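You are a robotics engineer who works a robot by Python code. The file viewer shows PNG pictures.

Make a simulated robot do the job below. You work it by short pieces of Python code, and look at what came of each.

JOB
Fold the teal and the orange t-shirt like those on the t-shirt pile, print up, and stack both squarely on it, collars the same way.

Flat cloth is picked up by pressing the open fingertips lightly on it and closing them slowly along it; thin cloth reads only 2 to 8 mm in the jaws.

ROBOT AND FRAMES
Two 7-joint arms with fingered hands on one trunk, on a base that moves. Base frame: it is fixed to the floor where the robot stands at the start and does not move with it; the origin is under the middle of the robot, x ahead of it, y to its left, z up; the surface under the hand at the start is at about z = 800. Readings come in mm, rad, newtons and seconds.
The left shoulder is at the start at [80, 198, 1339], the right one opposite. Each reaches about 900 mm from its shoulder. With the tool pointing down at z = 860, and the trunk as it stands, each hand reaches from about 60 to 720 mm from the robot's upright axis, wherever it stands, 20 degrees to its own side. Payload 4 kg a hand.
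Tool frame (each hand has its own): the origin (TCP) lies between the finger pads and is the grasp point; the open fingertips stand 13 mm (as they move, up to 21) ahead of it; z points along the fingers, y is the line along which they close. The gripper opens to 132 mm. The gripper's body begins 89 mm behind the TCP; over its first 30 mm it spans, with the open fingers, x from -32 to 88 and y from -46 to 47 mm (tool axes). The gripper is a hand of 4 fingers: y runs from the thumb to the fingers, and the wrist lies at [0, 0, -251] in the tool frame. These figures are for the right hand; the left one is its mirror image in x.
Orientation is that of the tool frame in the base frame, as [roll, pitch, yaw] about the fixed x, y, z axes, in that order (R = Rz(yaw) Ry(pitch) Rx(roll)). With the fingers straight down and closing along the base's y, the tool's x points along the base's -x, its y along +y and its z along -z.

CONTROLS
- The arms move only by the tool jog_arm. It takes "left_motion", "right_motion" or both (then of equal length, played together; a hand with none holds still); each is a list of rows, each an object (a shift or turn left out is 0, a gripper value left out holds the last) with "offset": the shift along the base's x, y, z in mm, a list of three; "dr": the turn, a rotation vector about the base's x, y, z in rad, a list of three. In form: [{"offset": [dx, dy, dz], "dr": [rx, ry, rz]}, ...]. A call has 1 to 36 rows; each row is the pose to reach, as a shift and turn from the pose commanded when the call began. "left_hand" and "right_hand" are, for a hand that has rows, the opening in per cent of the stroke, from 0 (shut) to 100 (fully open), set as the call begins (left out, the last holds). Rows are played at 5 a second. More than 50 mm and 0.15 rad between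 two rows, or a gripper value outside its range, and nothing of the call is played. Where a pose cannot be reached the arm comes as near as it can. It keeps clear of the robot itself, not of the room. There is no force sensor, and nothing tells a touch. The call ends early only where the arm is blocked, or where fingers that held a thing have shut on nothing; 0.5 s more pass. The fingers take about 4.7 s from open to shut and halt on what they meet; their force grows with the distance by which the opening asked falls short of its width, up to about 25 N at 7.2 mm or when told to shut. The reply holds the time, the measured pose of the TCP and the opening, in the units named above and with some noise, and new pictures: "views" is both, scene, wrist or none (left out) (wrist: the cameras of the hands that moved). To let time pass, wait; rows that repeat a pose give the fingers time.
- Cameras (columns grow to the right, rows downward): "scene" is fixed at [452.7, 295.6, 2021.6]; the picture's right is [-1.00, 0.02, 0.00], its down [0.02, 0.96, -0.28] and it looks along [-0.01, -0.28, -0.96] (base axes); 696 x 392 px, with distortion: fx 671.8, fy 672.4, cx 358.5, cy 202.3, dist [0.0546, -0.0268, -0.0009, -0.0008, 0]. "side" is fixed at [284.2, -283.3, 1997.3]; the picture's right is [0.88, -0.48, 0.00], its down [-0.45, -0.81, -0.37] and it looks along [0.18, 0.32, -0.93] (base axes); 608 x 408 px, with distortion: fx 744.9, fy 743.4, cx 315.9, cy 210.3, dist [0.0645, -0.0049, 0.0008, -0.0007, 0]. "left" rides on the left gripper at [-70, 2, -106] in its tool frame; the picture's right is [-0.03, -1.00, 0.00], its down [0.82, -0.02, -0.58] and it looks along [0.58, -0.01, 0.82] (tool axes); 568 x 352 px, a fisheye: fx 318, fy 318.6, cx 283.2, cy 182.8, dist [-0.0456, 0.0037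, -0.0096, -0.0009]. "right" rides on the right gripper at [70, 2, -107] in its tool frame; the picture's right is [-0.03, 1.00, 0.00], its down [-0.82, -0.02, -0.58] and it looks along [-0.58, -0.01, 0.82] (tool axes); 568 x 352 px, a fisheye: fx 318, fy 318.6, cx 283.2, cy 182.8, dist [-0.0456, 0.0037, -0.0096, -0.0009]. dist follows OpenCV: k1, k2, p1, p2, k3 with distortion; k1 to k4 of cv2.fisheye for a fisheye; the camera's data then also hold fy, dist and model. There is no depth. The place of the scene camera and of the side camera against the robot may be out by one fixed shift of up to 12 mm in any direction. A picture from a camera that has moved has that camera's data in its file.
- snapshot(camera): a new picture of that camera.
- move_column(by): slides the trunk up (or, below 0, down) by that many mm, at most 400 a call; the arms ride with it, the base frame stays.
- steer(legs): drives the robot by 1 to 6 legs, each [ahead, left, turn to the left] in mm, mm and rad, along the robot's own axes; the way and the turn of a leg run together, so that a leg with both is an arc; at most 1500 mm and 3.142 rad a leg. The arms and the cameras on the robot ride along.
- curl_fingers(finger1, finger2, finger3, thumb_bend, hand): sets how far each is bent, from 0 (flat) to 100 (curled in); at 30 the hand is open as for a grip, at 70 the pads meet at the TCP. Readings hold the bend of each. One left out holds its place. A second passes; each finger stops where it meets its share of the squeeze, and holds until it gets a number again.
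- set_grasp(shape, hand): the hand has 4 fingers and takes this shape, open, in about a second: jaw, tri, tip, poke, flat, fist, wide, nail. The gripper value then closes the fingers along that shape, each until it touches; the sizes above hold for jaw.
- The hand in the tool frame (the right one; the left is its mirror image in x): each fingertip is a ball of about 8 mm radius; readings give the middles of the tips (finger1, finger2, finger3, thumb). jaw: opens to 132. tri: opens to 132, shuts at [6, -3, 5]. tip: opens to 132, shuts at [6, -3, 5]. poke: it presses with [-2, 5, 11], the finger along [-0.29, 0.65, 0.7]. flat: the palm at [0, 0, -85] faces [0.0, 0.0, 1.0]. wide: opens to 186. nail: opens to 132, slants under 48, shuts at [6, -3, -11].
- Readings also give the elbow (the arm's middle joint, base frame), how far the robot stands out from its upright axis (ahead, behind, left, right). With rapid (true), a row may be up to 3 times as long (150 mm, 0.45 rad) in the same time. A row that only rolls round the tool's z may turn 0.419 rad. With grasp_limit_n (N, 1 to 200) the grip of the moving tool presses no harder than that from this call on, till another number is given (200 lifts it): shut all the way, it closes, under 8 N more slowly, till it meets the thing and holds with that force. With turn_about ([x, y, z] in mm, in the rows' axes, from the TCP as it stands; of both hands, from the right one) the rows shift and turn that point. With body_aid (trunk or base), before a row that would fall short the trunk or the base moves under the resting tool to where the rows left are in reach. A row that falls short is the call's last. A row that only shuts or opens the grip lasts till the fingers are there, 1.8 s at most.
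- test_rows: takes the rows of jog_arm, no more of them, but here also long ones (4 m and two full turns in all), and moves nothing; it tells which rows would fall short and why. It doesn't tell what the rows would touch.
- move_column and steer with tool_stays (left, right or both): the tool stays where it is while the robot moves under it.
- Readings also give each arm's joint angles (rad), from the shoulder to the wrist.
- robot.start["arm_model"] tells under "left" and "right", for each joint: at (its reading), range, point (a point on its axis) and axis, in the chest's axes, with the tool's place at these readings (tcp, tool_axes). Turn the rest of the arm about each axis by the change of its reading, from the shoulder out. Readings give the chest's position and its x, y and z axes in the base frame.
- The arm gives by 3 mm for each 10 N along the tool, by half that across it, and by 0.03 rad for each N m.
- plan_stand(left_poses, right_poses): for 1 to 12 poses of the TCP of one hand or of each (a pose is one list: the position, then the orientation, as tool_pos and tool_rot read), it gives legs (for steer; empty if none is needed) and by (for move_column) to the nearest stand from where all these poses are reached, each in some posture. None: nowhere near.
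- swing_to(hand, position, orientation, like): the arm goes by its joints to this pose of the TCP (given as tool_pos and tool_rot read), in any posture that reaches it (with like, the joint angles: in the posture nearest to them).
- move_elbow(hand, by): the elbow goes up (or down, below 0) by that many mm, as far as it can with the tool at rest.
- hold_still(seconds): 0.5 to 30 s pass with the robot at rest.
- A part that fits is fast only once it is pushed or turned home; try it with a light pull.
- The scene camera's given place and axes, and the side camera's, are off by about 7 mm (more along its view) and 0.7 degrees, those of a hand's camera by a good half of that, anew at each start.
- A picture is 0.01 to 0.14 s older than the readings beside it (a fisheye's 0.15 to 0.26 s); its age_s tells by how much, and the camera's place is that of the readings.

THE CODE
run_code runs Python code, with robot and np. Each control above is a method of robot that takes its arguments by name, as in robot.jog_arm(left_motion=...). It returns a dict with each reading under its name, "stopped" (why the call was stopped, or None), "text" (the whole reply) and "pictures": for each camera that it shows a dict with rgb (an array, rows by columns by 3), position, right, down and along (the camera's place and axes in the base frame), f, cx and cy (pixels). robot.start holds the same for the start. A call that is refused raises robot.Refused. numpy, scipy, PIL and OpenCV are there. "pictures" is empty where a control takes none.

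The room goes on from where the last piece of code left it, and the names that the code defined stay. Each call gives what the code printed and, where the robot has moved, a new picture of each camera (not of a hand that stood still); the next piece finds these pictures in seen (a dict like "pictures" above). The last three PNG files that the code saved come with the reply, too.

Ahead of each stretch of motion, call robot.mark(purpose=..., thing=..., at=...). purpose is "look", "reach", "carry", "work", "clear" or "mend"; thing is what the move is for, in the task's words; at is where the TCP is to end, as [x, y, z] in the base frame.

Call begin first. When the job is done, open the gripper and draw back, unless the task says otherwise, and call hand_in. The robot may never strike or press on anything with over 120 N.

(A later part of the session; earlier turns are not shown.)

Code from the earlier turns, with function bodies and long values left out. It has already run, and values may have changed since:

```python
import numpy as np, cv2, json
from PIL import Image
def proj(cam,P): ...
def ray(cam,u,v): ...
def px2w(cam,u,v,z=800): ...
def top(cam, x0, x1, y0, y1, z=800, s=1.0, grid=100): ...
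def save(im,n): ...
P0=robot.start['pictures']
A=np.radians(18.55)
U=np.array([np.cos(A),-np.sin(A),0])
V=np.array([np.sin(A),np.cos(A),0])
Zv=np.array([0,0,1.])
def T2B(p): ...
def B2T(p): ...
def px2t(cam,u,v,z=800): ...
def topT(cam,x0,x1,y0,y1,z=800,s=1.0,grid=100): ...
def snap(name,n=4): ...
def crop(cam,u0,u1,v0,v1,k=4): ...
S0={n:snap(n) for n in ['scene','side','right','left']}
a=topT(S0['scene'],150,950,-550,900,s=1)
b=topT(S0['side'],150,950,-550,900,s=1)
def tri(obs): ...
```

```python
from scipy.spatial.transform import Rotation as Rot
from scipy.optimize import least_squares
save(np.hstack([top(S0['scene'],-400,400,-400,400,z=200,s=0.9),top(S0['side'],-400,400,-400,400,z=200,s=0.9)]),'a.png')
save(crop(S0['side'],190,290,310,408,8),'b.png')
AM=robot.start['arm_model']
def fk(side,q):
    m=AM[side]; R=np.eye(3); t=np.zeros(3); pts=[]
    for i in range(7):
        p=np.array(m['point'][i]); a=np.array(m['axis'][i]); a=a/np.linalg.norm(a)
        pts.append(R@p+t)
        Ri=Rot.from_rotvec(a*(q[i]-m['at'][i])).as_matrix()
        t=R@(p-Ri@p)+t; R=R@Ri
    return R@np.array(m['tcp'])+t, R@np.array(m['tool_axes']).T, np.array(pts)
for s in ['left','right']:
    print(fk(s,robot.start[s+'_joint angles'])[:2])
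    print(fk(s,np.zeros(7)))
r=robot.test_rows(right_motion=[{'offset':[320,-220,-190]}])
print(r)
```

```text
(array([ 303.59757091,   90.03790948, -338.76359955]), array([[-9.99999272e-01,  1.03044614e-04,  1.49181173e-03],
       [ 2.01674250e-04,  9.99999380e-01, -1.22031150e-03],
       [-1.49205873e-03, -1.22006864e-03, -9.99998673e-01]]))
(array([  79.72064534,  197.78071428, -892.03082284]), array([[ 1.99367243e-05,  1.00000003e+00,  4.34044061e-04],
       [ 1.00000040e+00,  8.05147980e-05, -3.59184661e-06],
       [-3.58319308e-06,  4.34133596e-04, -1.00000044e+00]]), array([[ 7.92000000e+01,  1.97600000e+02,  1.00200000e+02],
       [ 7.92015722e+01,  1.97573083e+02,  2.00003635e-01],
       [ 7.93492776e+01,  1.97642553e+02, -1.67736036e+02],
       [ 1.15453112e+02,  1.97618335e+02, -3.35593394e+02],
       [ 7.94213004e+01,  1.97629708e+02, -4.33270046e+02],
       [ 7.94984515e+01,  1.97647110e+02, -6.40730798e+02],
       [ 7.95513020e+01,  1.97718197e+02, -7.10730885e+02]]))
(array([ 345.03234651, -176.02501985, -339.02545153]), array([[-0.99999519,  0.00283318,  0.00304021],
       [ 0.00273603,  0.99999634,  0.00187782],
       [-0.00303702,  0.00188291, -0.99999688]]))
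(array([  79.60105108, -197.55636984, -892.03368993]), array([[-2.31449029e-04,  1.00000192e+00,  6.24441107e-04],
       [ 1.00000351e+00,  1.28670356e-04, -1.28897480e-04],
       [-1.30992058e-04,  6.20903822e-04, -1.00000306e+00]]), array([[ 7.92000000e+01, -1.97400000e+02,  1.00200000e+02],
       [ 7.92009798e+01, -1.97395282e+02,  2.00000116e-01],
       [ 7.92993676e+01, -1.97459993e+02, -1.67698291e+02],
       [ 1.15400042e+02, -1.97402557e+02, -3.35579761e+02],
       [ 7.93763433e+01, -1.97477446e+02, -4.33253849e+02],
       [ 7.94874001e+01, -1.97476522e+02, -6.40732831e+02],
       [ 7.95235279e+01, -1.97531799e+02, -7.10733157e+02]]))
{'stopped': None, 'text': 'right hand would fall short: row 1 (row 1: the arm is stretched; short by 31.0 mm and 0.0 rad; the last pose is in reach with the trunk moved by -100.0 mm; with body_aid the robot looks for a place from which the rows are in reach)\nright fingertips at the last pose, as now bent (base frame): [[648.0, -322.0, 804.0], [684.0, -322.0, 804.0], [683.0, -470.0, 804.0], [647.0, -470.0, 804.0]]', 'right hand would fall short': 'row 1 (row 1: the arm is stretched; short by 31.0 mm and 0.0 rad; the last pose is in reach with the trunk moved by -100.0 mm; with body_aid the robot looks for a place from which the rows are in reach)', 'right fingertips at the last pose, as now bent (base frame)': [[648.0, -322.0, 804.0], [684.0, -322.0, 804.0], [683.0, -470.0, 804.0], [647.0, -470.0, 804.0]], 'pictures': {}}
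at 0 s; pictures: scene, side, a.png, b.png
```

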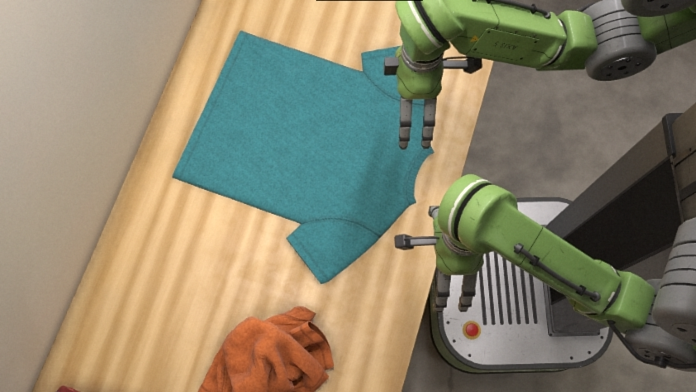

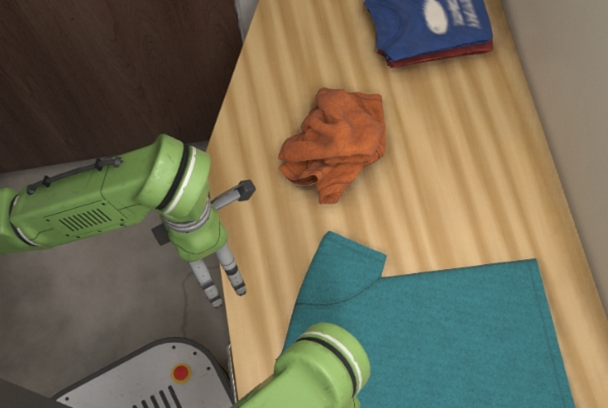

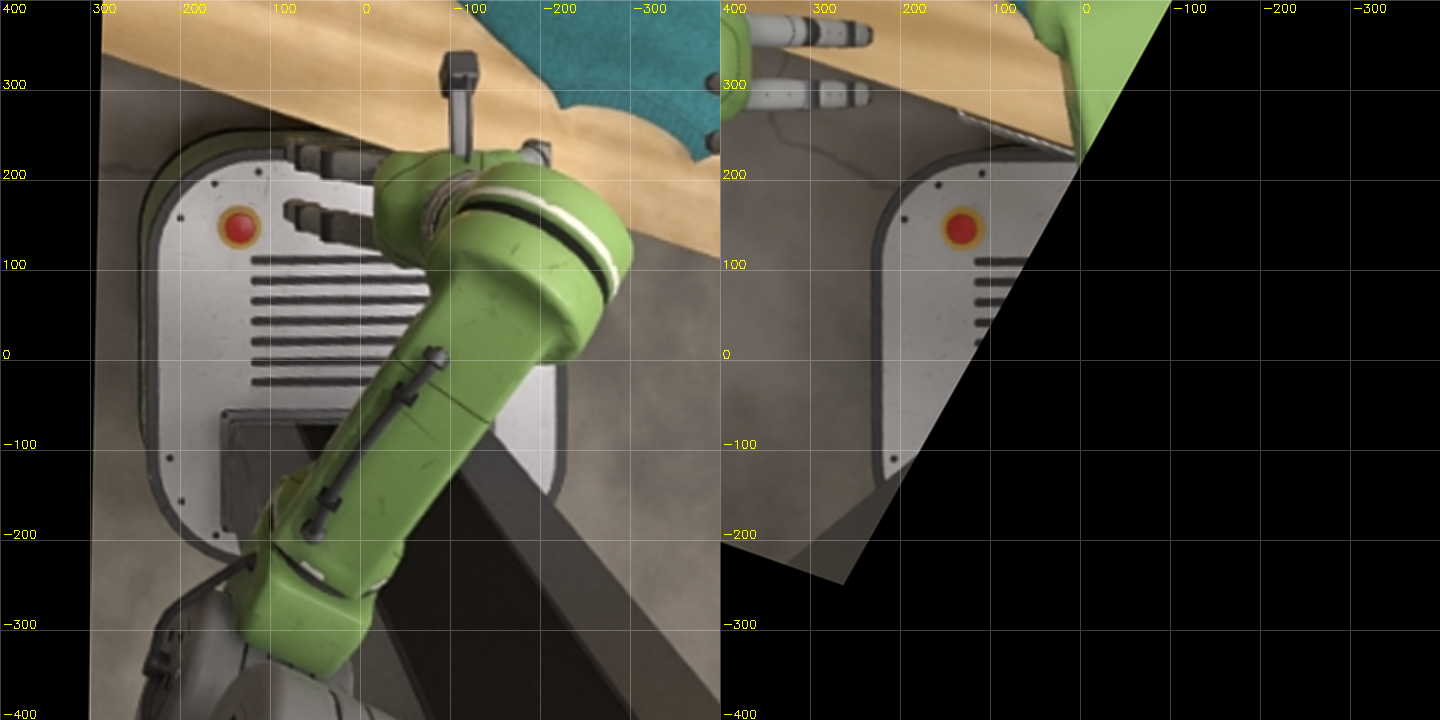

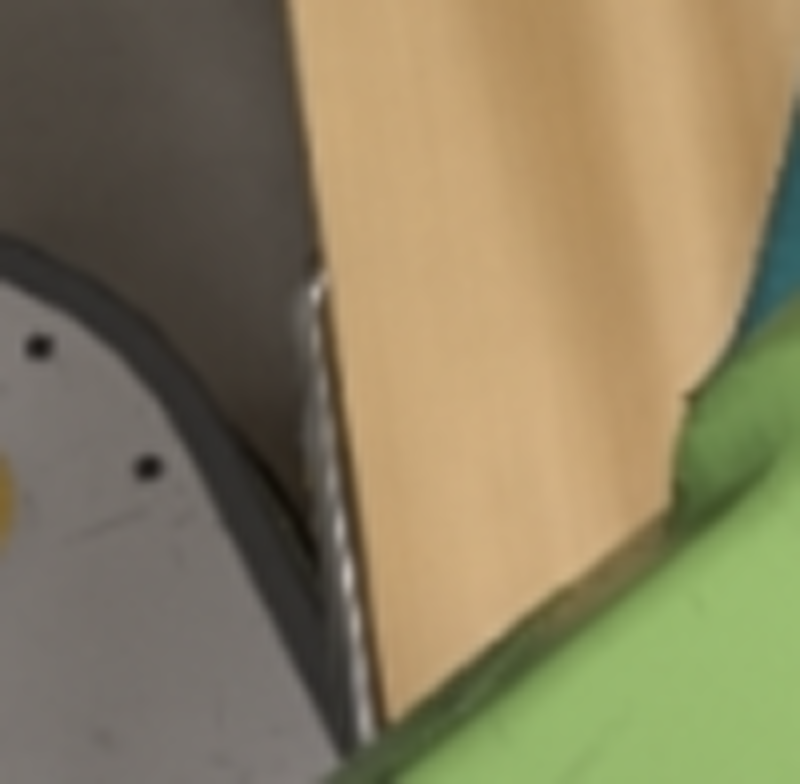

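```python
RB=np.stack([U,V,Zv],1)   # table->base rotation
def Rz(a): return Rot.from_rotvec([0,0,a]).as_matrix()
def Ry(a): return Rot.from_rotvec([0,a,0]).as_matrix()
def Rx(a): return Rot.from_rotvec([a,0,0]).as_matrix()
D=np.radians
def toolR(side,yaw=0,tilt=0,roll=0,spin=0):
    # table frame. yaw=0,tilt=0: fingers down, closing along v, camera on the far (+u) side. tilt>0: fingers point forward. spin: about tool z
    R0=np.diag([-1.,1,-1]) if side=='left' else np.diag([1.,-1,-1])
    return Rz(D(yaw))@Rx(D(roll))@Ry(-D(tilt))@R0@Rz(D(spin))
def ik(side,p,R,q0,w=1.0):
    lo,hi=np.array(AM[side]['range']).T
    q0=np.clip(q0,lo+1e-3,hi-1e-3)
    def f(q):
        t,Rr,_=fk(side,q)
        return np.r_[t-p,200*Rot.from_matrix(R.T@Rr).as_rotvec(),w*(q-q0)]
    s=least_squares(f,q0,bounds=(lo,hi)); e=f(s.x)
    return s.x,np.linalg.norm(e[:3]),np.linalg.norm(e[3:6])/200
def segd(a,b,c,d):
    t=np.linspace(0,1,15)[:,None]; P=a+(b-a)*t; Q=c+(d-c)*t
    return np.linalg.norm(P[:,None]-Q[None],axis=-1).min()
def caps(side,q):
    t,R,p=fk(side,q); sx=1 if side=='right' else -1
    return [(p[1],p[2],60),(p[2],p[3],60),(p[3],p[5],50),(p[5],p[5],72),(p[5],t-90*R[:,2],48),(t-90*R[:,2],t,35),(t-115*R[:,2]+sx*70*R[:,0],t-115*R[:,2],22)]
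def clear(ql,qr):
    return min(segd(a,b,c,d)-r-s for a,b,r in caps('left',ql) for c,d,s in caps('right',qr))
def inchest(p,R,base):  # base=(u,v,heading deg,chest z)
    Rb=Rz(D(base[2])); return Rb.T@(np.array(p,float)-[base[0],base[1],base[3]]),Rb.T@R
def sim(path,base,q=None,verbose=True):
    q=q or {s:np.array(AM[s]['at']) for s in ['left','right']}; q=dict(q)
    for st in path:
        out=''
        for s in st:
            p,R=inchest(*st[s],base); q[s],e1,e2=ik(s,p,R,q[s])
            el=fk(s,q[s])[2][3]; el=Rz(D(base[2]))@el+[base[0],base[1],base[3]]
            out+=f"{s[0]} e={e1:.0f},{e2:.2f} q={np.round(q[s],2)} el={np.round(el)} | "
        if verbose: print(out,'clr',round(clear(q['left'],q['right'])))
    return q
base=(0,-5,-1,1160)
for sp in [0,180]:
  print('spin',sp)
  path=[{'left':([745,-150,825],toolR('left',-15,35)),'right':([460,-205,825],toolR('right',10,40,spin=sp))},
      {'left':([750,-90,880],toolR('left',-15,35)),'right':([465,-90,920],toolR('right',15,40,spin=sp))},
      {'left':([752,-45,830],toolR('left',-15,35)),'right':([472,25,830],toolR('right',20,40,spin=sp))},
      {'left':([480,195,825],toolR('left',-10,40)),'right':([760,115,825],toolR('right',15,35,spin=sp))},
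      {'left':([470,-30,830],toolR('left',-20,40)),'right':([755,10,830],toolR('right',15,35,spin=sp))}]
  sim(path,base)
```

```text
spin 0
l e=0,0.00 q=[-0.51  0.88  0.3   0.54  2.6   1.33 -1.66] el=[ 340.   42. 1022.] | r e=27,0.26 q=[ 0.21  0.17 -0.19  2.57  2.14  2.86  3.  ] el=[ 135. -218.  826.] |  clr 101
l e=0,0.00 q=[-0.42  0.73  0.52  0.67  2.58  1.57 -1.87] el=[ 339.   73. 1016.] | r e=27,0.38 q=[-0.25  0.06  0.24  2.45  1.83  2.86  3.  ] el=[ 169. -182.  843.] |  clr 36
l e=0,0.00 q=[-0.34  0.61  0.52  0.73  2.65  1.49 -1.9 ] el=[329.  99. 983.] | r e=48,0.53 q=[-0.48  0.38 -0.21  2.38  1.8   2.86  3.  ] el=[ 190. -147.  845.] |  clr -36
l e=0,0.00 q=[ 0.15 -0.57  0.75  2.04  2.73  1.89 -2.42] el=[ 59. 188. 860.] | r e=179,0.66 q=[-0.42  1.04 -0.21  1.45  1.81  2.86  3.  ] el=[345. -89. 988.] |  clr 169
l e=0,0.00 q=[-0.6  -0.39  0.74  1.9   2.36  1.91 -1.98] el=[105. 175. 860.] | r e=140,0.57 q=[-0.28  1.   -0.21  1.5   1.86  2.86  3.  ] el=[ 351. -130.  976.] |  clr 31
spin 180
l e=0,0.00 q=[-0.51  0.88  0.3   0.54  2.6   1.33 -1.66] el=[ 340.   42. 1022.] | r e=0,0.00 q=[ 0.11 -0.88  1.11  1.86  2.82  1.7   0.79] el=[  20. -197.  898.] |  clr 133
l e=0,0.00 q=[-0.42  0.73  0.52  0.67  2.58  1.57 -1.87] el=[ 339.   73. 1016.] | r e=0,0.00 q=[-0.32 -0.83  1.42  1.75  2.45  2.01  0.93] el=[  75. -204.  927.] |  clr 46
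l e=0,0.00 q=[-0.34  0.61  0.52  0.73  2.65  1.49 -1.9 ] el=[329.  99. 983.] | r e=0,0.00 q=[-0.64 -0.63  1.17  1.56  2.45  1.71  1.28] el=[  91. -193.  899.] |  clr -1
l e=0,0.00 q=[ 0.15 -0.57  0.75  2.04  2.73  1.89 -2.42] el=[ 59. 188. 860.] | r e=0,0.00 q=[-0.49  0.96  0.22  0.51  2.65  1.28  1.46] el=[ 348.  -63. 1032.] |  clr 120
l e=0,0.00 q=[-0.6  -0.39  0.74  1.9   2.36  1.91 -1.98] el=[105. 175. 860.] | r e=0,0.00 q=[-0.33  0.64  0.46  0.77  2.68  1.49  1.19] el=[ 328. -121.  981.] |  clr -1
at 0 s; pictures: none, as the robot has not moved
```

```python
qL=np.array([0.15,-0.57,0.75,2.04,2.73,1.89,-2.42]); qR=qL.copy()
for cz in [1160,1200]:
  base=(0,-5,-1,cz); print(cz)
  path=[{'left':([760,-150,820],toolR('left',-10,38)),'right':([468,-215,820],toolR('right',0,42))},
      {'left':([763,-100,870],toolR('left',-8,38,-12)),'right':([473,-90,920],toolR('right',0,44))},
      {'left':([767,-45,830],toolR('left',-5,38,-25)),'right':([480,30,835],toolR('right',0,46))},
      {'left':([485,210,820],toolR('left',0,42)),'right':([772,115,820],toolR('right',10,38))},
      {'left':([473,-35,835],toolR('left',0,46)),'right':([767,5,830],toolR('right',5,38,25))}]
  sim(path,base,{'left':qL,'right':qR})
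print(toolR('left',-5,38,-25)[:,2])
r=robot.snapshot(camera='scene'); print(r.keys()); print(r['text'])
```

```text
1160
l e=0,0.00 q=[-0.52  1.    0.04  0.65  2.54  1.27 -1.51] el=[ 344.   35. 1016.] | r e=0,0.00 q=[ 0.03 -0.6   0.69  2.11  2.63  1.76 -2.16] el=[  32. -202.  858.] |  clr 104
l e=0,0.00 q=[-0.39  0.8   0.21  0.93  2.71  1.49 -1.66] el=[342.  80. 986.] | r e=0,0.00 q=[-0.49 -0.53  1.05  1.94  2.06  2.16 -2.03] el=[ 102. -191.  887.] |  clr 36
l e=5,0.08 q=[-0.27  0.86 -0.21  1.3   2.86  1.45 -1.6 ] el=[329. 117. 939.] | r e=0,0.00 q=[-0.83 -0.33  0.78  1.72  1.99  1.89 -1.54] el=[ 111. -167.  866.] |  clr -26
l e=0,0.00 q=[ 0.1  -0.12 -0.03  2.49  2.56  1.96 -2.27] el=[ 72. 190. 822.] | r e=0,0.00 q=[-0.51  1.04  0.05  0.57  2.58  1.21 -1.53] el=[ 349.  -57. 1029.] |  clr 117
l e=0,0.00 q=[-0.81  0.09 -0.04  2.27  1.87  2.08 -1.71] el=[124. 147. 827.] | r e=6,0.10 q=[-0.27  0.86 -0.21  1.31  2.86  1.48 -1.65] el=[ 326. -140.  939.] |  clr -11
1200
l e=0,0.00 q=[-0.52  1.05 -0.05  0.55  2.57  1.11 -1.41] el=[ 346.   33. 1058.] | r e=0,0.00 q=[ 0.03 -0.61  0.6   2.07  2.71  1.59 -2.09] el=[  14. -201.  894.] |  clr 106
l e=0,0.00 q=[-0.39  0.79  0.16  0.9   2.75  1.37 -1.62] el=[ 337.   82. 1014.] | r e=0,0.00 q=[-0.49 -0.54  0.9   1.99  2.15  2.01 -1.91] el=[  83. -200.  912.] |  clr 41
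l e=7,0.11 q=[-0.29  0.83 -0.21  1.23  2.86  1.33 -1.54] el=[322. 115. 971.] | r e=0,0.00 q=[-0.83 -0.32  0.67  1.72  2.04  1.77 -1.43] el=[ 102. -176.  895.] |  clr -38
l e=0,0.00 q=[ 0.1  -0.18 -0.08  2.43  2.66  1.74 -2.17] el=[ 46. 188. 863.] | r e=0,0.00 q=[-0.51  1.13 -0.09  0.45  2.61  1.02 -1.43] el=[ 354.  -55. 1076.] |  clr 117
l e=0,0.00 q=[-0.81  0.05 -0.08  2.22  1.97  1.91 -1.54] el=[109. 163. 863.] | r e=8,0.13 q=[-0.28  0.83 -0.21  1.24  2.86  1.36 -1.59] el=[ 318. -138.  971.] |  clr -22
[ 0.58429342 -0.3854189  -0.71418028]
dict_keys(['stopped', 'text', 'taken', 'pictures'])
taken
at 0 s; pictures: none, as the robot has not moved
```

```python
for cz in [1180]:
  base=(0,-5,-1,cz); print(cz)
  path=[{'left':([760,-150,820],toolR('left',-10,38)),'right':([468,-215,820],toolR('right',0,42))},
      {'left':([763,-100,870],toolR('left',-8,38)),'right':([473,-90,920],toolR('right',0,44,8))},
      {'left':([767,-45,830],toolR('left',-5,38)),'right':([480,30,835],toolR('right',5,44,18))}]
  sim(path,base,{'left':qL,'right':qR})
from scipy.spatial.transform import Slerp
LAST={}; CMD={}
def rd(r):
    global LAST
    if 'left_tool_pos' in r: LAST=r
    return r
def meas(side,r=None):
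    r=r or LAST
    return B2T(np.array(r[side+'_tool_pos'],float)), RB.T@Rot.from_euler('xyz',r[side+'_tool_rot']).as_matrix()
def sync(sides=('left','right')):
    for s in sides: CMD[s]=meas(s)
def status():
    r=LAST
    print('t',r['time_s'],'stopped',r['stopped'],'base',r['robot x, y, heading'],'chest',r['chest position'])
    for s in ['left','right']:
        p,R=meas(s); print(s,np.round(p,1),'err',np.round(p-CMD[s][0],1),'rot err',np.round(Rot.from_matrix(R@CMD[s][1].T).as_rotvec(),3),'gap',r[s+'_finger_gap'],'bend',r[s+'_bend'],'q',np.round(r[s+'_joint angles'],2),'elbow',np.round(B2T(np.array(r[s+'_elbow']))))
    for k in r:
        if 'short' in k or 'block' in k: print(k,r[k])
robot.mark(purpose='reach',thing='teal t-shirt',at=T2B([460,-215,820]).round().tolist())
r=rd(robot.steer(legs=[[0,0,float(-A-D(1))]])); sync(); status(); print(r['text'])
```

```text
1180
l e=0,0.00 q=[-0.52  1.02  0.    0.61  2.55  1.19 -1.47] el=[ 344.   34. 1036.] | r e=0,0.00 q=[ 0.03 -0.61  0.64  2.09  2.67  1.67 -2.12] el=[  22. -201.  876.] |  clr 106
l e=0,0.00 q=[-0.46  0.85  0.19  0.82  2.51  1.46 -1.65] el=[ 340.   59. 1016.] | r e=0,0.00 q=[-0.4  -0.53  0.91  2.04  2.29  2.04 -1.9 ] el=[  87. -200.  893.] |  clr 24
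l e=0,0.00 q=[-0.38  0.75  0.19  0.89  2.54  1.41 -1.65] el=[332.  86. 986.] | r e=0,0.00 q=[-0.62 -0.4   0.65  1.9   2.51  1.6  -1.43] el=[  84. -198.  872.] |  clr -7
t 1.3 stopped None base [-1.0, 0.7, -0.342] chest [0.5, -1.0, 1338.8]
left [306.4  83.4 999.8] err [0. 0. 0.] rot err [0. 0. 0.] gap 131.9 bend [30.0, 30.0, 30.0, 30.0] q [-0.45 -1.14  1.66  1.53  1.87  2.83 -2.4 ] elbow [  50.  213. 1142.]
right [ 342.1 -183.5  998.3] err [0. 0. 0.] rot err [0. 0. 0.] gap 131.9 bend [30.0, 30.0, 30.0, 30.0] q [-0.08 -1.05  1.66  1.46  1.85  2.86  0.36] elbow [  56. -201. 1138.]
time_s: 1.3
left_tool_pos: [317.0, -18.4, 999.8]
left_tool_rot: [3.14, -0.002, 2.798]
left_finger_gap: 131.9
left_shape: jaw
left_bend: [30.0, 30.0, 30.0, 30.0]
left_fingertips: [[-18.1, 74.3, 4.8], [18.1, 74.0, 5.7], [18.9, -74.1, 4.8], [-17.9, -74.2, 4.7]]
left_joint angles: [-0.447, -1.145, 1.665, 1.532, 1.871, 2.834, -2.395]
left_elbow: [115.0, 186.0, 1142.0]
right_tool_pos: [266.0, -282.8, 998.3]
right_tool_rot: [3.138, 0.002, 2.796]
right_finger_gap: 131.9
right_shape: jaw
right_bend: [30.0, 30.0, 30.0, 30.0]
right_fingertips: [[18.7, 74.4, 4.7], [-18.0, 74.2, 4.5], [-17.5, -73.9, 4.6], [18.1, -74.1, 4.8]]
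right_joint angles: [-0.079, -1.051, 1.656, 1.456, 1.85, 2.861, 0.358]
right_elbow: [-11.0, -208.0, 1138.0]
trunk travel left (down, up): [-748.0, 92.0]
robot x, y, heading: [-1.0, 0.7, -0.342]
stands out: [400.0, 280.0, 340.0, 280.0]
chest position: [0.5, -1.0, 1338.8]
chest axes: [[0.9416, -0.3367, -0.0005], [0.3367, 0.9416, 0.0006], [0.0003, -0.0008, 1.0]]
at 1 s; pictures: scene, right, left, side
```

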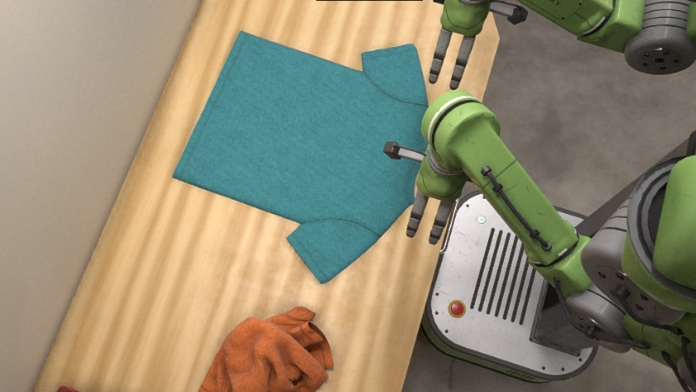

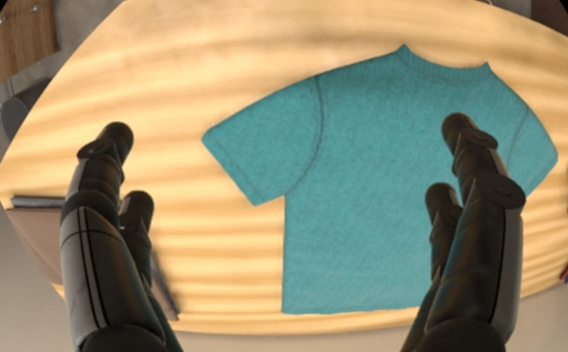

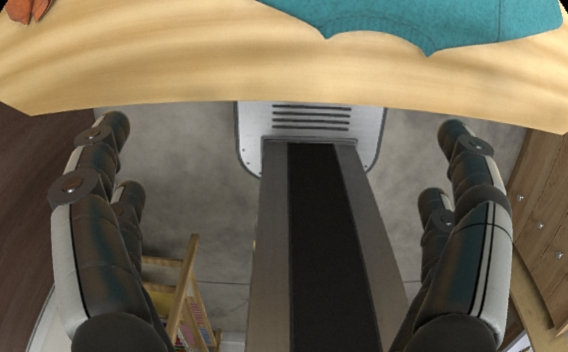

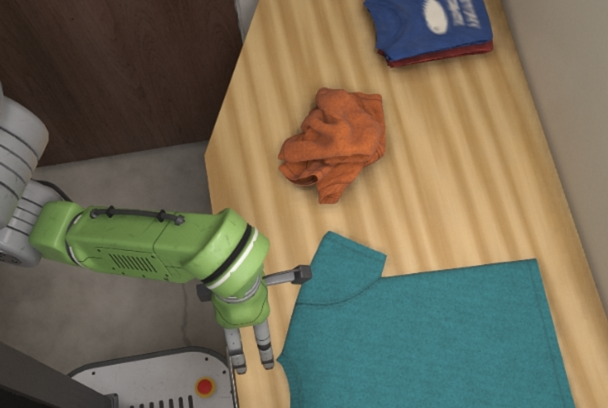

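```python
from scipy.interpolate import PchipInterpolator, CubicSpline
S1={n:snap(n) for n in ['scene','side','right','left']}; R1=LAST
def ease(t,a=0.25):
    t=np.asarray(t,float); v=1/(1-a)
    return np.where(t<a,v*t*t/(2*a),np.where(t>1-a,1-v*(1-t)**2/(2*a),v*(t-a/2)))
def rows(side,poses,start=None):
    p0,R0=start or CMD[side]; out=[]
    for p,R in poses:
        out.append({'offset':T2B(np.array(p,float)-p0).round(2).tolist(),'dr':(RB@Rot.from_matrix(R@R0.T).as_rotvec()).round(4).tolist()})
    return out
def steps(side,poses):
    ps=[CMD[side]]+list(poses)
    return max(np.linalg.norm(np.array(b[0])-a[0]) for a,b in zip(ps,ps[1:])),max(Rot.from_matrix(b[1]@a[1].T).magnitude() for a,b in zip(ps,ps[1:]))
def spline(side,wps,n,ts=None,a=0.25,start=None):
    # wps: list of (p,R); starts from the commanded pose
    w=[start or CMD[side]]+list(wps); P=np.array([x[0] for x in w],float); Rs=Rot.from_matrix(np.array([x[1] for x in w]))
    if ts is None:
        d=np.maximum(np.linalg.norm(np.diff(P,axis=0),axis=1),300*(Rs[1:]*Rs[:-1].inv()).magnitude())+1e-3
        ts=np.r_[0,np.cumsum(d)]/d.sum()
    t=np.clip(ease(np.arange(1,n+1)/n,a),0,1) if a>0 else np.arange(1,n+1)/n
    ts=np.array(ts,float); ts[-1]=1.0
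    return list(zip(PchipInterpolator(ts,P)(t),Slerp(ts,Rs)(t).as_matrix()))
def test(L=None,R=None):
    kw={}
    if L is not None: kw['left_motion']=rows('left',L)
    if R is not None: kw['right_motion']=rows('right',R)
    r=robot.test_rows(**kw); print('\n'.join(l for l in r['text'].split('\n') if 'fingertips' not in l)); return r
def go(L=None,R=None,lh=None,rh=None,quiet=False,**kw):
    for s,x,h in (('left',L,lh),('right',R,rh)):
        if x is not None:
            kw[s+'_motion']=rows(s,x)
            if h is not None: kw[s+'_hand']=h
    r=rd(robot.jog_arm(**kw))
    for s,x in (('left',L),('right',R)):
        if x is not None: CMD[s]=(np.array(x[-1][0],float),x[-1][1])
    if not quiet or r['stopped']: status()
    if r['stopped'] or 'short' in r['text']: print('!!',[l for l in r['text'].split('\n') if 'short' in l or 'stop' in l]); sync()
    return r
def mark(purpose,thing,p): robot.mark(purpose=purpose,thing=thing,at=T2B(np.array(p,float)).round().tolist())
dz=np.array([0,0,160.])
Lh=(np.array([735,-145,875.])+dz,toolR('left',-10,38)); Rh=(np.array([440,-215,875.])+dz,toolR('right',0,42))
L=spline('left',[Lh],28,a=0.15)
R=spline('right',[([375,-225,1020],toolR('right',-60,0,0,60)@np.eye(3)),([410,-225,1030],toolR('right',-30,20,0,30)),Rh],28,a=0.15)
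R=[]
for t in ease(np.arange(1,29)/28,0.15):
    R.append((CMD['right'][0]*(1-t)+Rh[0]*t,toolR('right',0,42*t,0,181*(1-t))))
print(steps('left',L),steps('right',R))
test(L,R)
L2=[([760,-150,820]+dz,toolR('left',-10,38)),([763,-100,870]+dz,toolR('left',-8,38)),([767,-45,830]+dz,toolR('left',-5,38))]
R2=[([468,-215,820]+dz,toolR('right',0,42)),([473,-90,920]+dz,toolR('right',0,44,8)),([480,30,835]+dz,toolR('right',5,44,18))]
test(L+L2,R+R2);
```

```text
(np.float64(20.460016306253948), 0.028674188565235792) (np.float64(4.5864031700751475), 0.13625453296331072)
right hand would fall short: row 27, 28 (row 27: joint 3, 6 at its end (1 is at the shoulder); short by 2.0 mm and 3.718 rad; another posture of the arm reaches the last pose; with body_aid the robot looks for a place from which the rows are in reach)
right hand would fall short: row 27, 28, 29, 30 (row 27: joint 3, 6 at its end (1 is at the shoulder); short by 2.0 mm and 3.718 rad; another posture of the arm reaches the last pose; with body_aid the robot looks for a place from which the rows are in reach)
at 1 s; pictures: scene, side
```

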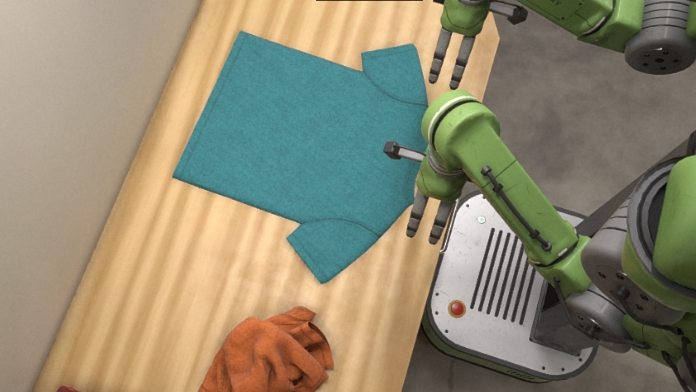

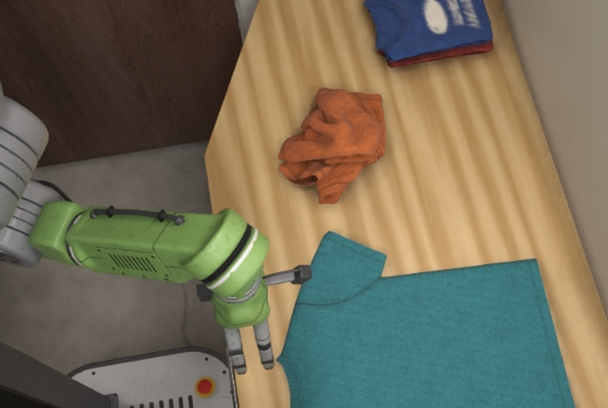

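```python
def rows(side,poses,start=None):
    p0,R0=start or CMD[side]; out=[]; prev=np.zeros(3)
    for p,R in poses:
        rv=RB@Rot.from_matrix(R@R0.T).as_rotvec(); n=np.linalg.norm(rv)
        if n>1e-6:
            alt=rv*(n-2*np.pi)/n
            if np.linalg.norm(alt-prev)<np.linalg.norm(rv-prev): rv=alt
        prev=rv
        out.append({'offset':T2B(np.array(p,float)-p0).round(2).tolist(),'dr':rv.round(4).tolist()})
    return out
test(L,R)
test(L+L2,R+R2);
```

```text
every row is in reach
every row is in reach
at 1 s; pictures: scene, side
```

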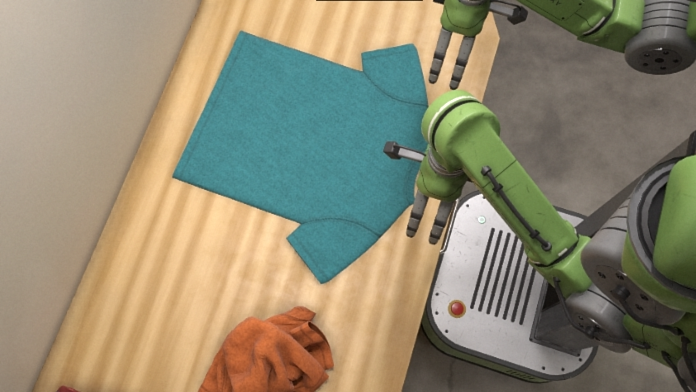

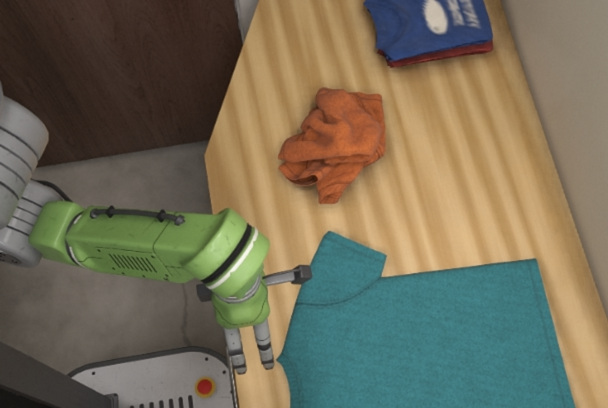

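```python
mark('reach','teal t-shirt',[468,-215,815])
r=go(L,R,lh=36,rh=36)
print(r['left_fingertips'],r['right_fingertips'])
S2={n:snap(n) for n in ['scene','side','right','left']}; R2r=LAST
```

```text
t 8.1 stopped None base [-1.0, 0.7, -0.342] chest [1.8, -2.0, 1334.8]
left [ 734.7 -144.4 1035.2] err [-0.3  0.6  0.2] rot err [-0.002 -0.002 -0.002] gap 47.9 bend [56.0, 56.0, 56.0, 56.0] q [-0.54  0.74  0.46  0.65  2.47  1.46 -1.6 ] elbow [ 323.   45. 1183.]
right [ 439.3 -214.1 1035.2] err [-0.7  0.9  0.2] rot err [-0.     0.003  0.002] gap 46.9 bend [56.0, 56.0, 56.0, 56.0] q [ 0.05 -1.11  1.28  1.94  2.7   1.64 -2.13] elbow [ -11. -193. 1101.]
[[-18.5, 31.9, 5.6], [17.8, 31.4, 4.6], [18.0, -32.1, 4.8], [-18.7, -32.0, 4.6]] [[18.2, 31.3, 5.0], [-18.1, 31.0, 4.5], [-17.9, -30.7, 5.0], [18.2, -31.6, 4.9]]
at 8 s; pictures: scene, right, left, side
```

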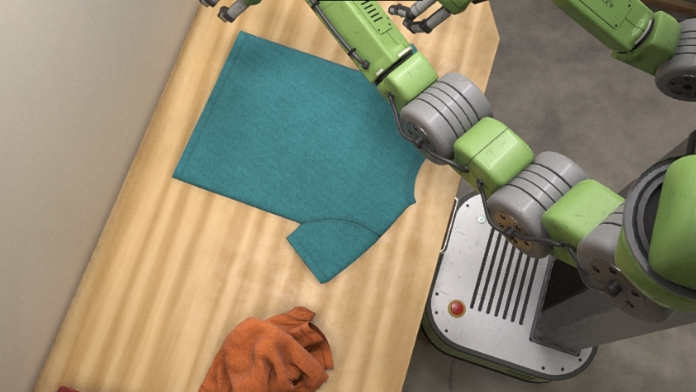

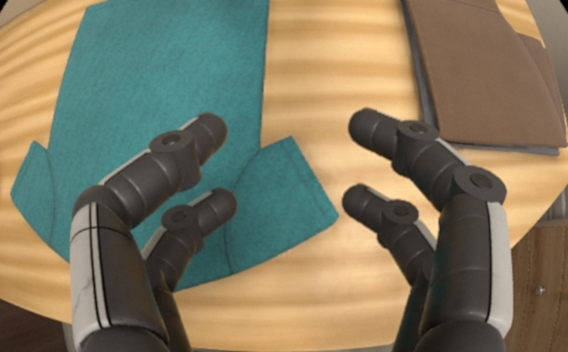

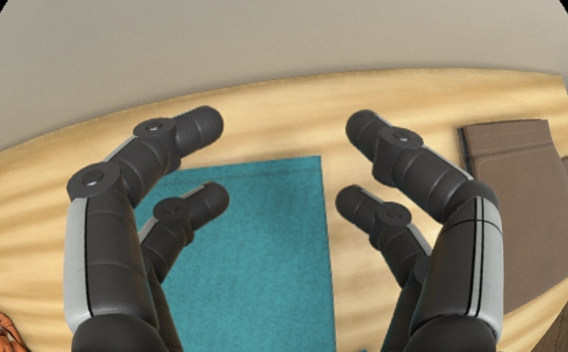

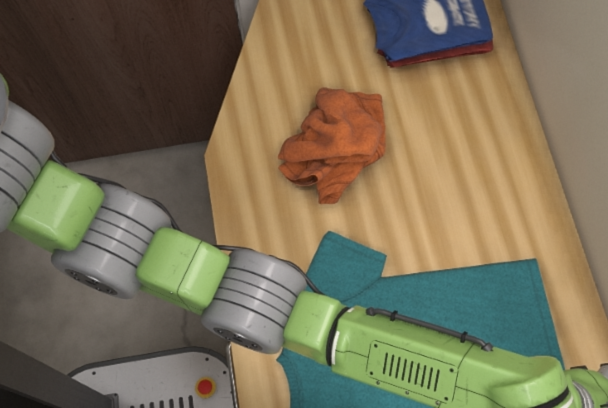

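```python
r=rd(robot.move_column(by=-160)); sync(); status()
S3={n:snap(n) for n in ['scene','side','right','left']}; R3r=LAST
```

```text
t 10.6 stopped None base [-1.0, 0.7, -0.342] chest [1.5, -1.7, 1175.2]
left [ 734.4 -144.3  875.4] err [0. 0. 0.] rot err [0. 0. 0.] gap 47.9 bend [56.0, 56.0, 56.0, 56.0] q [-0.54  0.74  0.45  0.66  2.47  1.46 -1.6 ] elbow [ 323.   45. 1023.]
right [ 439.  -214.5  875.9] err [0. 0. 0.] rot err [0. 0. 0.] gap 46.9 bend [56.0, 56.0, 56.0, 56.0] q [ 0.05 -1.11  1.27  1.94  2.7   1.64 -2.13] elbow [ -11. -193.  940.]
at 11 s; pictures: scene, right, left, side
```

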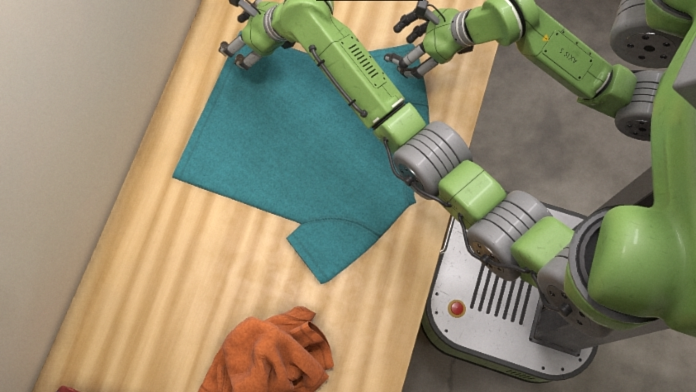

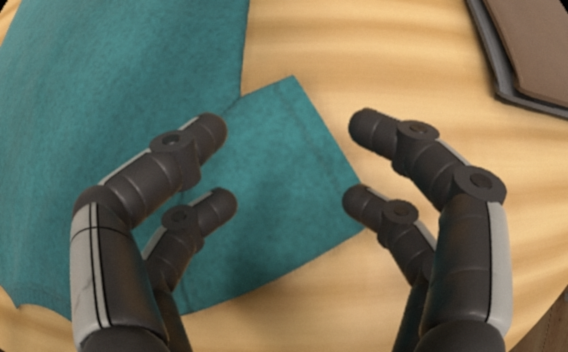

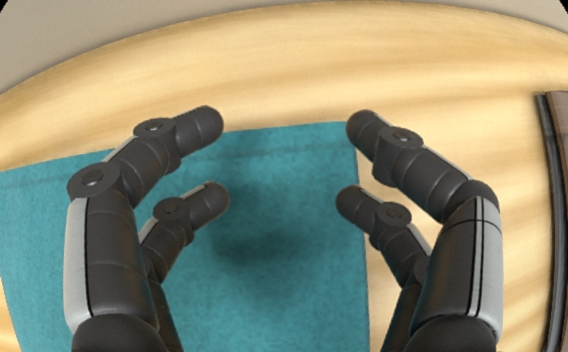

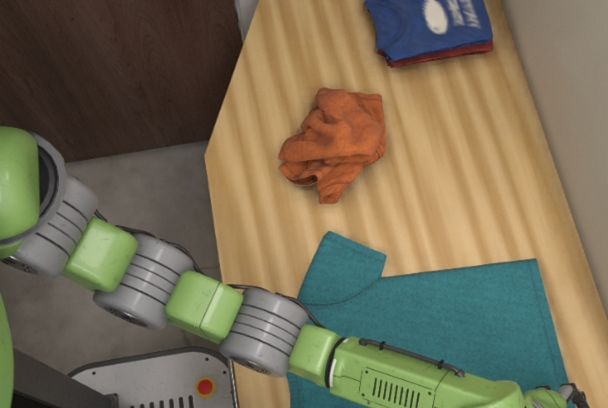

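```python
from scipy import ndimage as ndi
def teal_edges(cam):
    im=cam['rgb'].astype(float); R_,G_,B_=im[...,0],im[...,1],im[...,2]
    teal=((G_-R_)>0.22*G_)&(G_>60)&(B_>0.8*G_)
    teal=ndi.binary_opening(teal,iterations=2)
    lab,n=ndi.label(teal); 
    if n==0: return np.zeros((0,2))
    sz=ndi.sum(teal,lab,range(1,n+1)); teal=np.isin(lab,1+np.where(sz>300)[0])
    wood=(R_>140)&(R_-B_>35)&(R_-G_>12)&(R_-G_<70)
    cs,_=cv2.findContours(teal.astype(np.uint8),cv2.RETR_LIST,cv2.CHAIN_APPROX_NONE)
    sm=ndi.gaussian_filter(teal.astype(float),2); gy,gx=np.gradient(sm); out=[]
    lum=0.299*R_+0.587*G_+0.114*B_
    H,W=teal.shape; t=np.arange(-4,6.01,0.25)
    for c in cs:
        for u,v in c[::2,0]:
            nx,ny=-gx[v,u],-gy[v,u]; nn=np.hypot(nx,ny)
            if nn<0.05 or u<8 or v<8 or u>W-9 or v>H-9: continue
            nx/=nn;ny/=nn
            if not (wood[int(round(v+5*ny)),int(round(u+5*nx))] and wood[int(round(v+7*ny)),int(round(u+7*nx))] and teal[int(round(v-4*ny)),int(round(u-4*nx))]): continue
            pr=ndi.map_coordinates(R_,[v+t*ny,u+t*nx],order=1); mid=(pr[:4].mean()+pr[-4:].mean())/2
            i=np.where((pr[:-1]<mid)&(pr[1:]>=mid))[0]
            if len(i)!=1: continue
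            i=i[0]; tt=t[i]+0.25*(mid-pr[i])/(pr[i+1]-pr[i]); out.append([u+tt*nx,v+tt*ny])
    return np.array(out)
def camrays(cam,uv):
    uv=np.asarray(uv,float).reshape(-1,2)
    if cam['model']=='fisheye':
        xd=(uv[:,0]-cam['cx'])/cam['f']; yd=(uv[:,1]-cam['cy'])/cam['fy']; td=np.hypot(xd,yd); k=cam['dist']; th=td.copy()
        for _ in range(30): th=td/(1+k[0]*th**2+k[1]*th**4+k[2]*th**6+k[3]*th**8)
        s=np.sin(th)/np.maximum(td,1e-9); d=np.stack([xd*s,yd*s,np.cos(th)],1)
    else:
        K=np.array([[cam['f'],0,cam['cx']],[0,cam['fy'],cam['cy']],[0,0,1]])
        x=cv2.undistortPoints(uv[:,None],K,np.array(cam['dist']))[:,0]; d=np.c_[x,np.ones(len(x))]
    return d/np.linalg.norm(d,axis=1)[:,None]
def corr(cam,x):
    M=np.stack([cam['right'],cam['down'],cam['along']],1); u_,_,vt=np.linalg.svd(M); M=u_@vt
    c=dict(cam); c['position']=np.array(cam['position'])+M@x[:3]; M=M@Rot.from_rotvec(x[3:6]).as_matrix()
    c['right'],c['down'],c['along']=M.T; return c
OBS=[]
for S,names in ((S0,['scene','side','right','left']),(S1,['scene','side','right','left']),(S2,['right','left']),(S3,['right','left'])):
    for n in names:
        e=teal_edges(S[n]); OBS.append((n,S[n],e,camrays(S[n],e))); print(n,len(e))
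im=topT(S1['scene'],280,850,-320,320,s=2,grid=50)
cols={'scene':(255,0,0),'side':(255,255,0),'right':(0,0,255),'left':(255,0,255)}
for n,c,e,d in OBS:
    M=np.stack([c['right'],c['down'],c['along']],1); dd=d@M.T; P=B2T(c['position']+dd*((801-c['position'][2])/dd[:,2])[:,None])
    for p in P: cv2.circle(im,(int((320-p[1])*2),int((850-p[0])*2)),1,cols[n],-1)
save(im,'a.png')
def tipsB(side,r):
    R=Rot.from_euler('xyz',r[side+'_tool_rot']).as_matrix(); return np.array(r[side+'_tool_pos'])+np.array(r[side+'_fingertips'])@R.T
ims=[]
for S,r in ((S1,R1),(S3,R3r)):
  row=[]
  for s in ['left','right']:
    im=crop(S[s],60,510,80,250,3).copy()
    for t in tipsB(s,r):
        uv=proj(S[s],t); rad=8*318/np.linalg.norm(t-S[s]['position'])
        cv2.circle(im,(int((uv[0]-60+.5)*3),int((uv[1]-80+.5)*3)),int(rad*3),(255,0,0),1)
    row.append(im)
  ims.append(np.vstack(row))
save(ims[0],'b.png'); save(ims[1],'c.png')
```

```text
scene 326
side 243
right 393
left 92
scene 327
side 258
right 380
left 142
right 343
left 162
right 227
left 196
at 11 s; pictures: a.png, b.png, c.png
```

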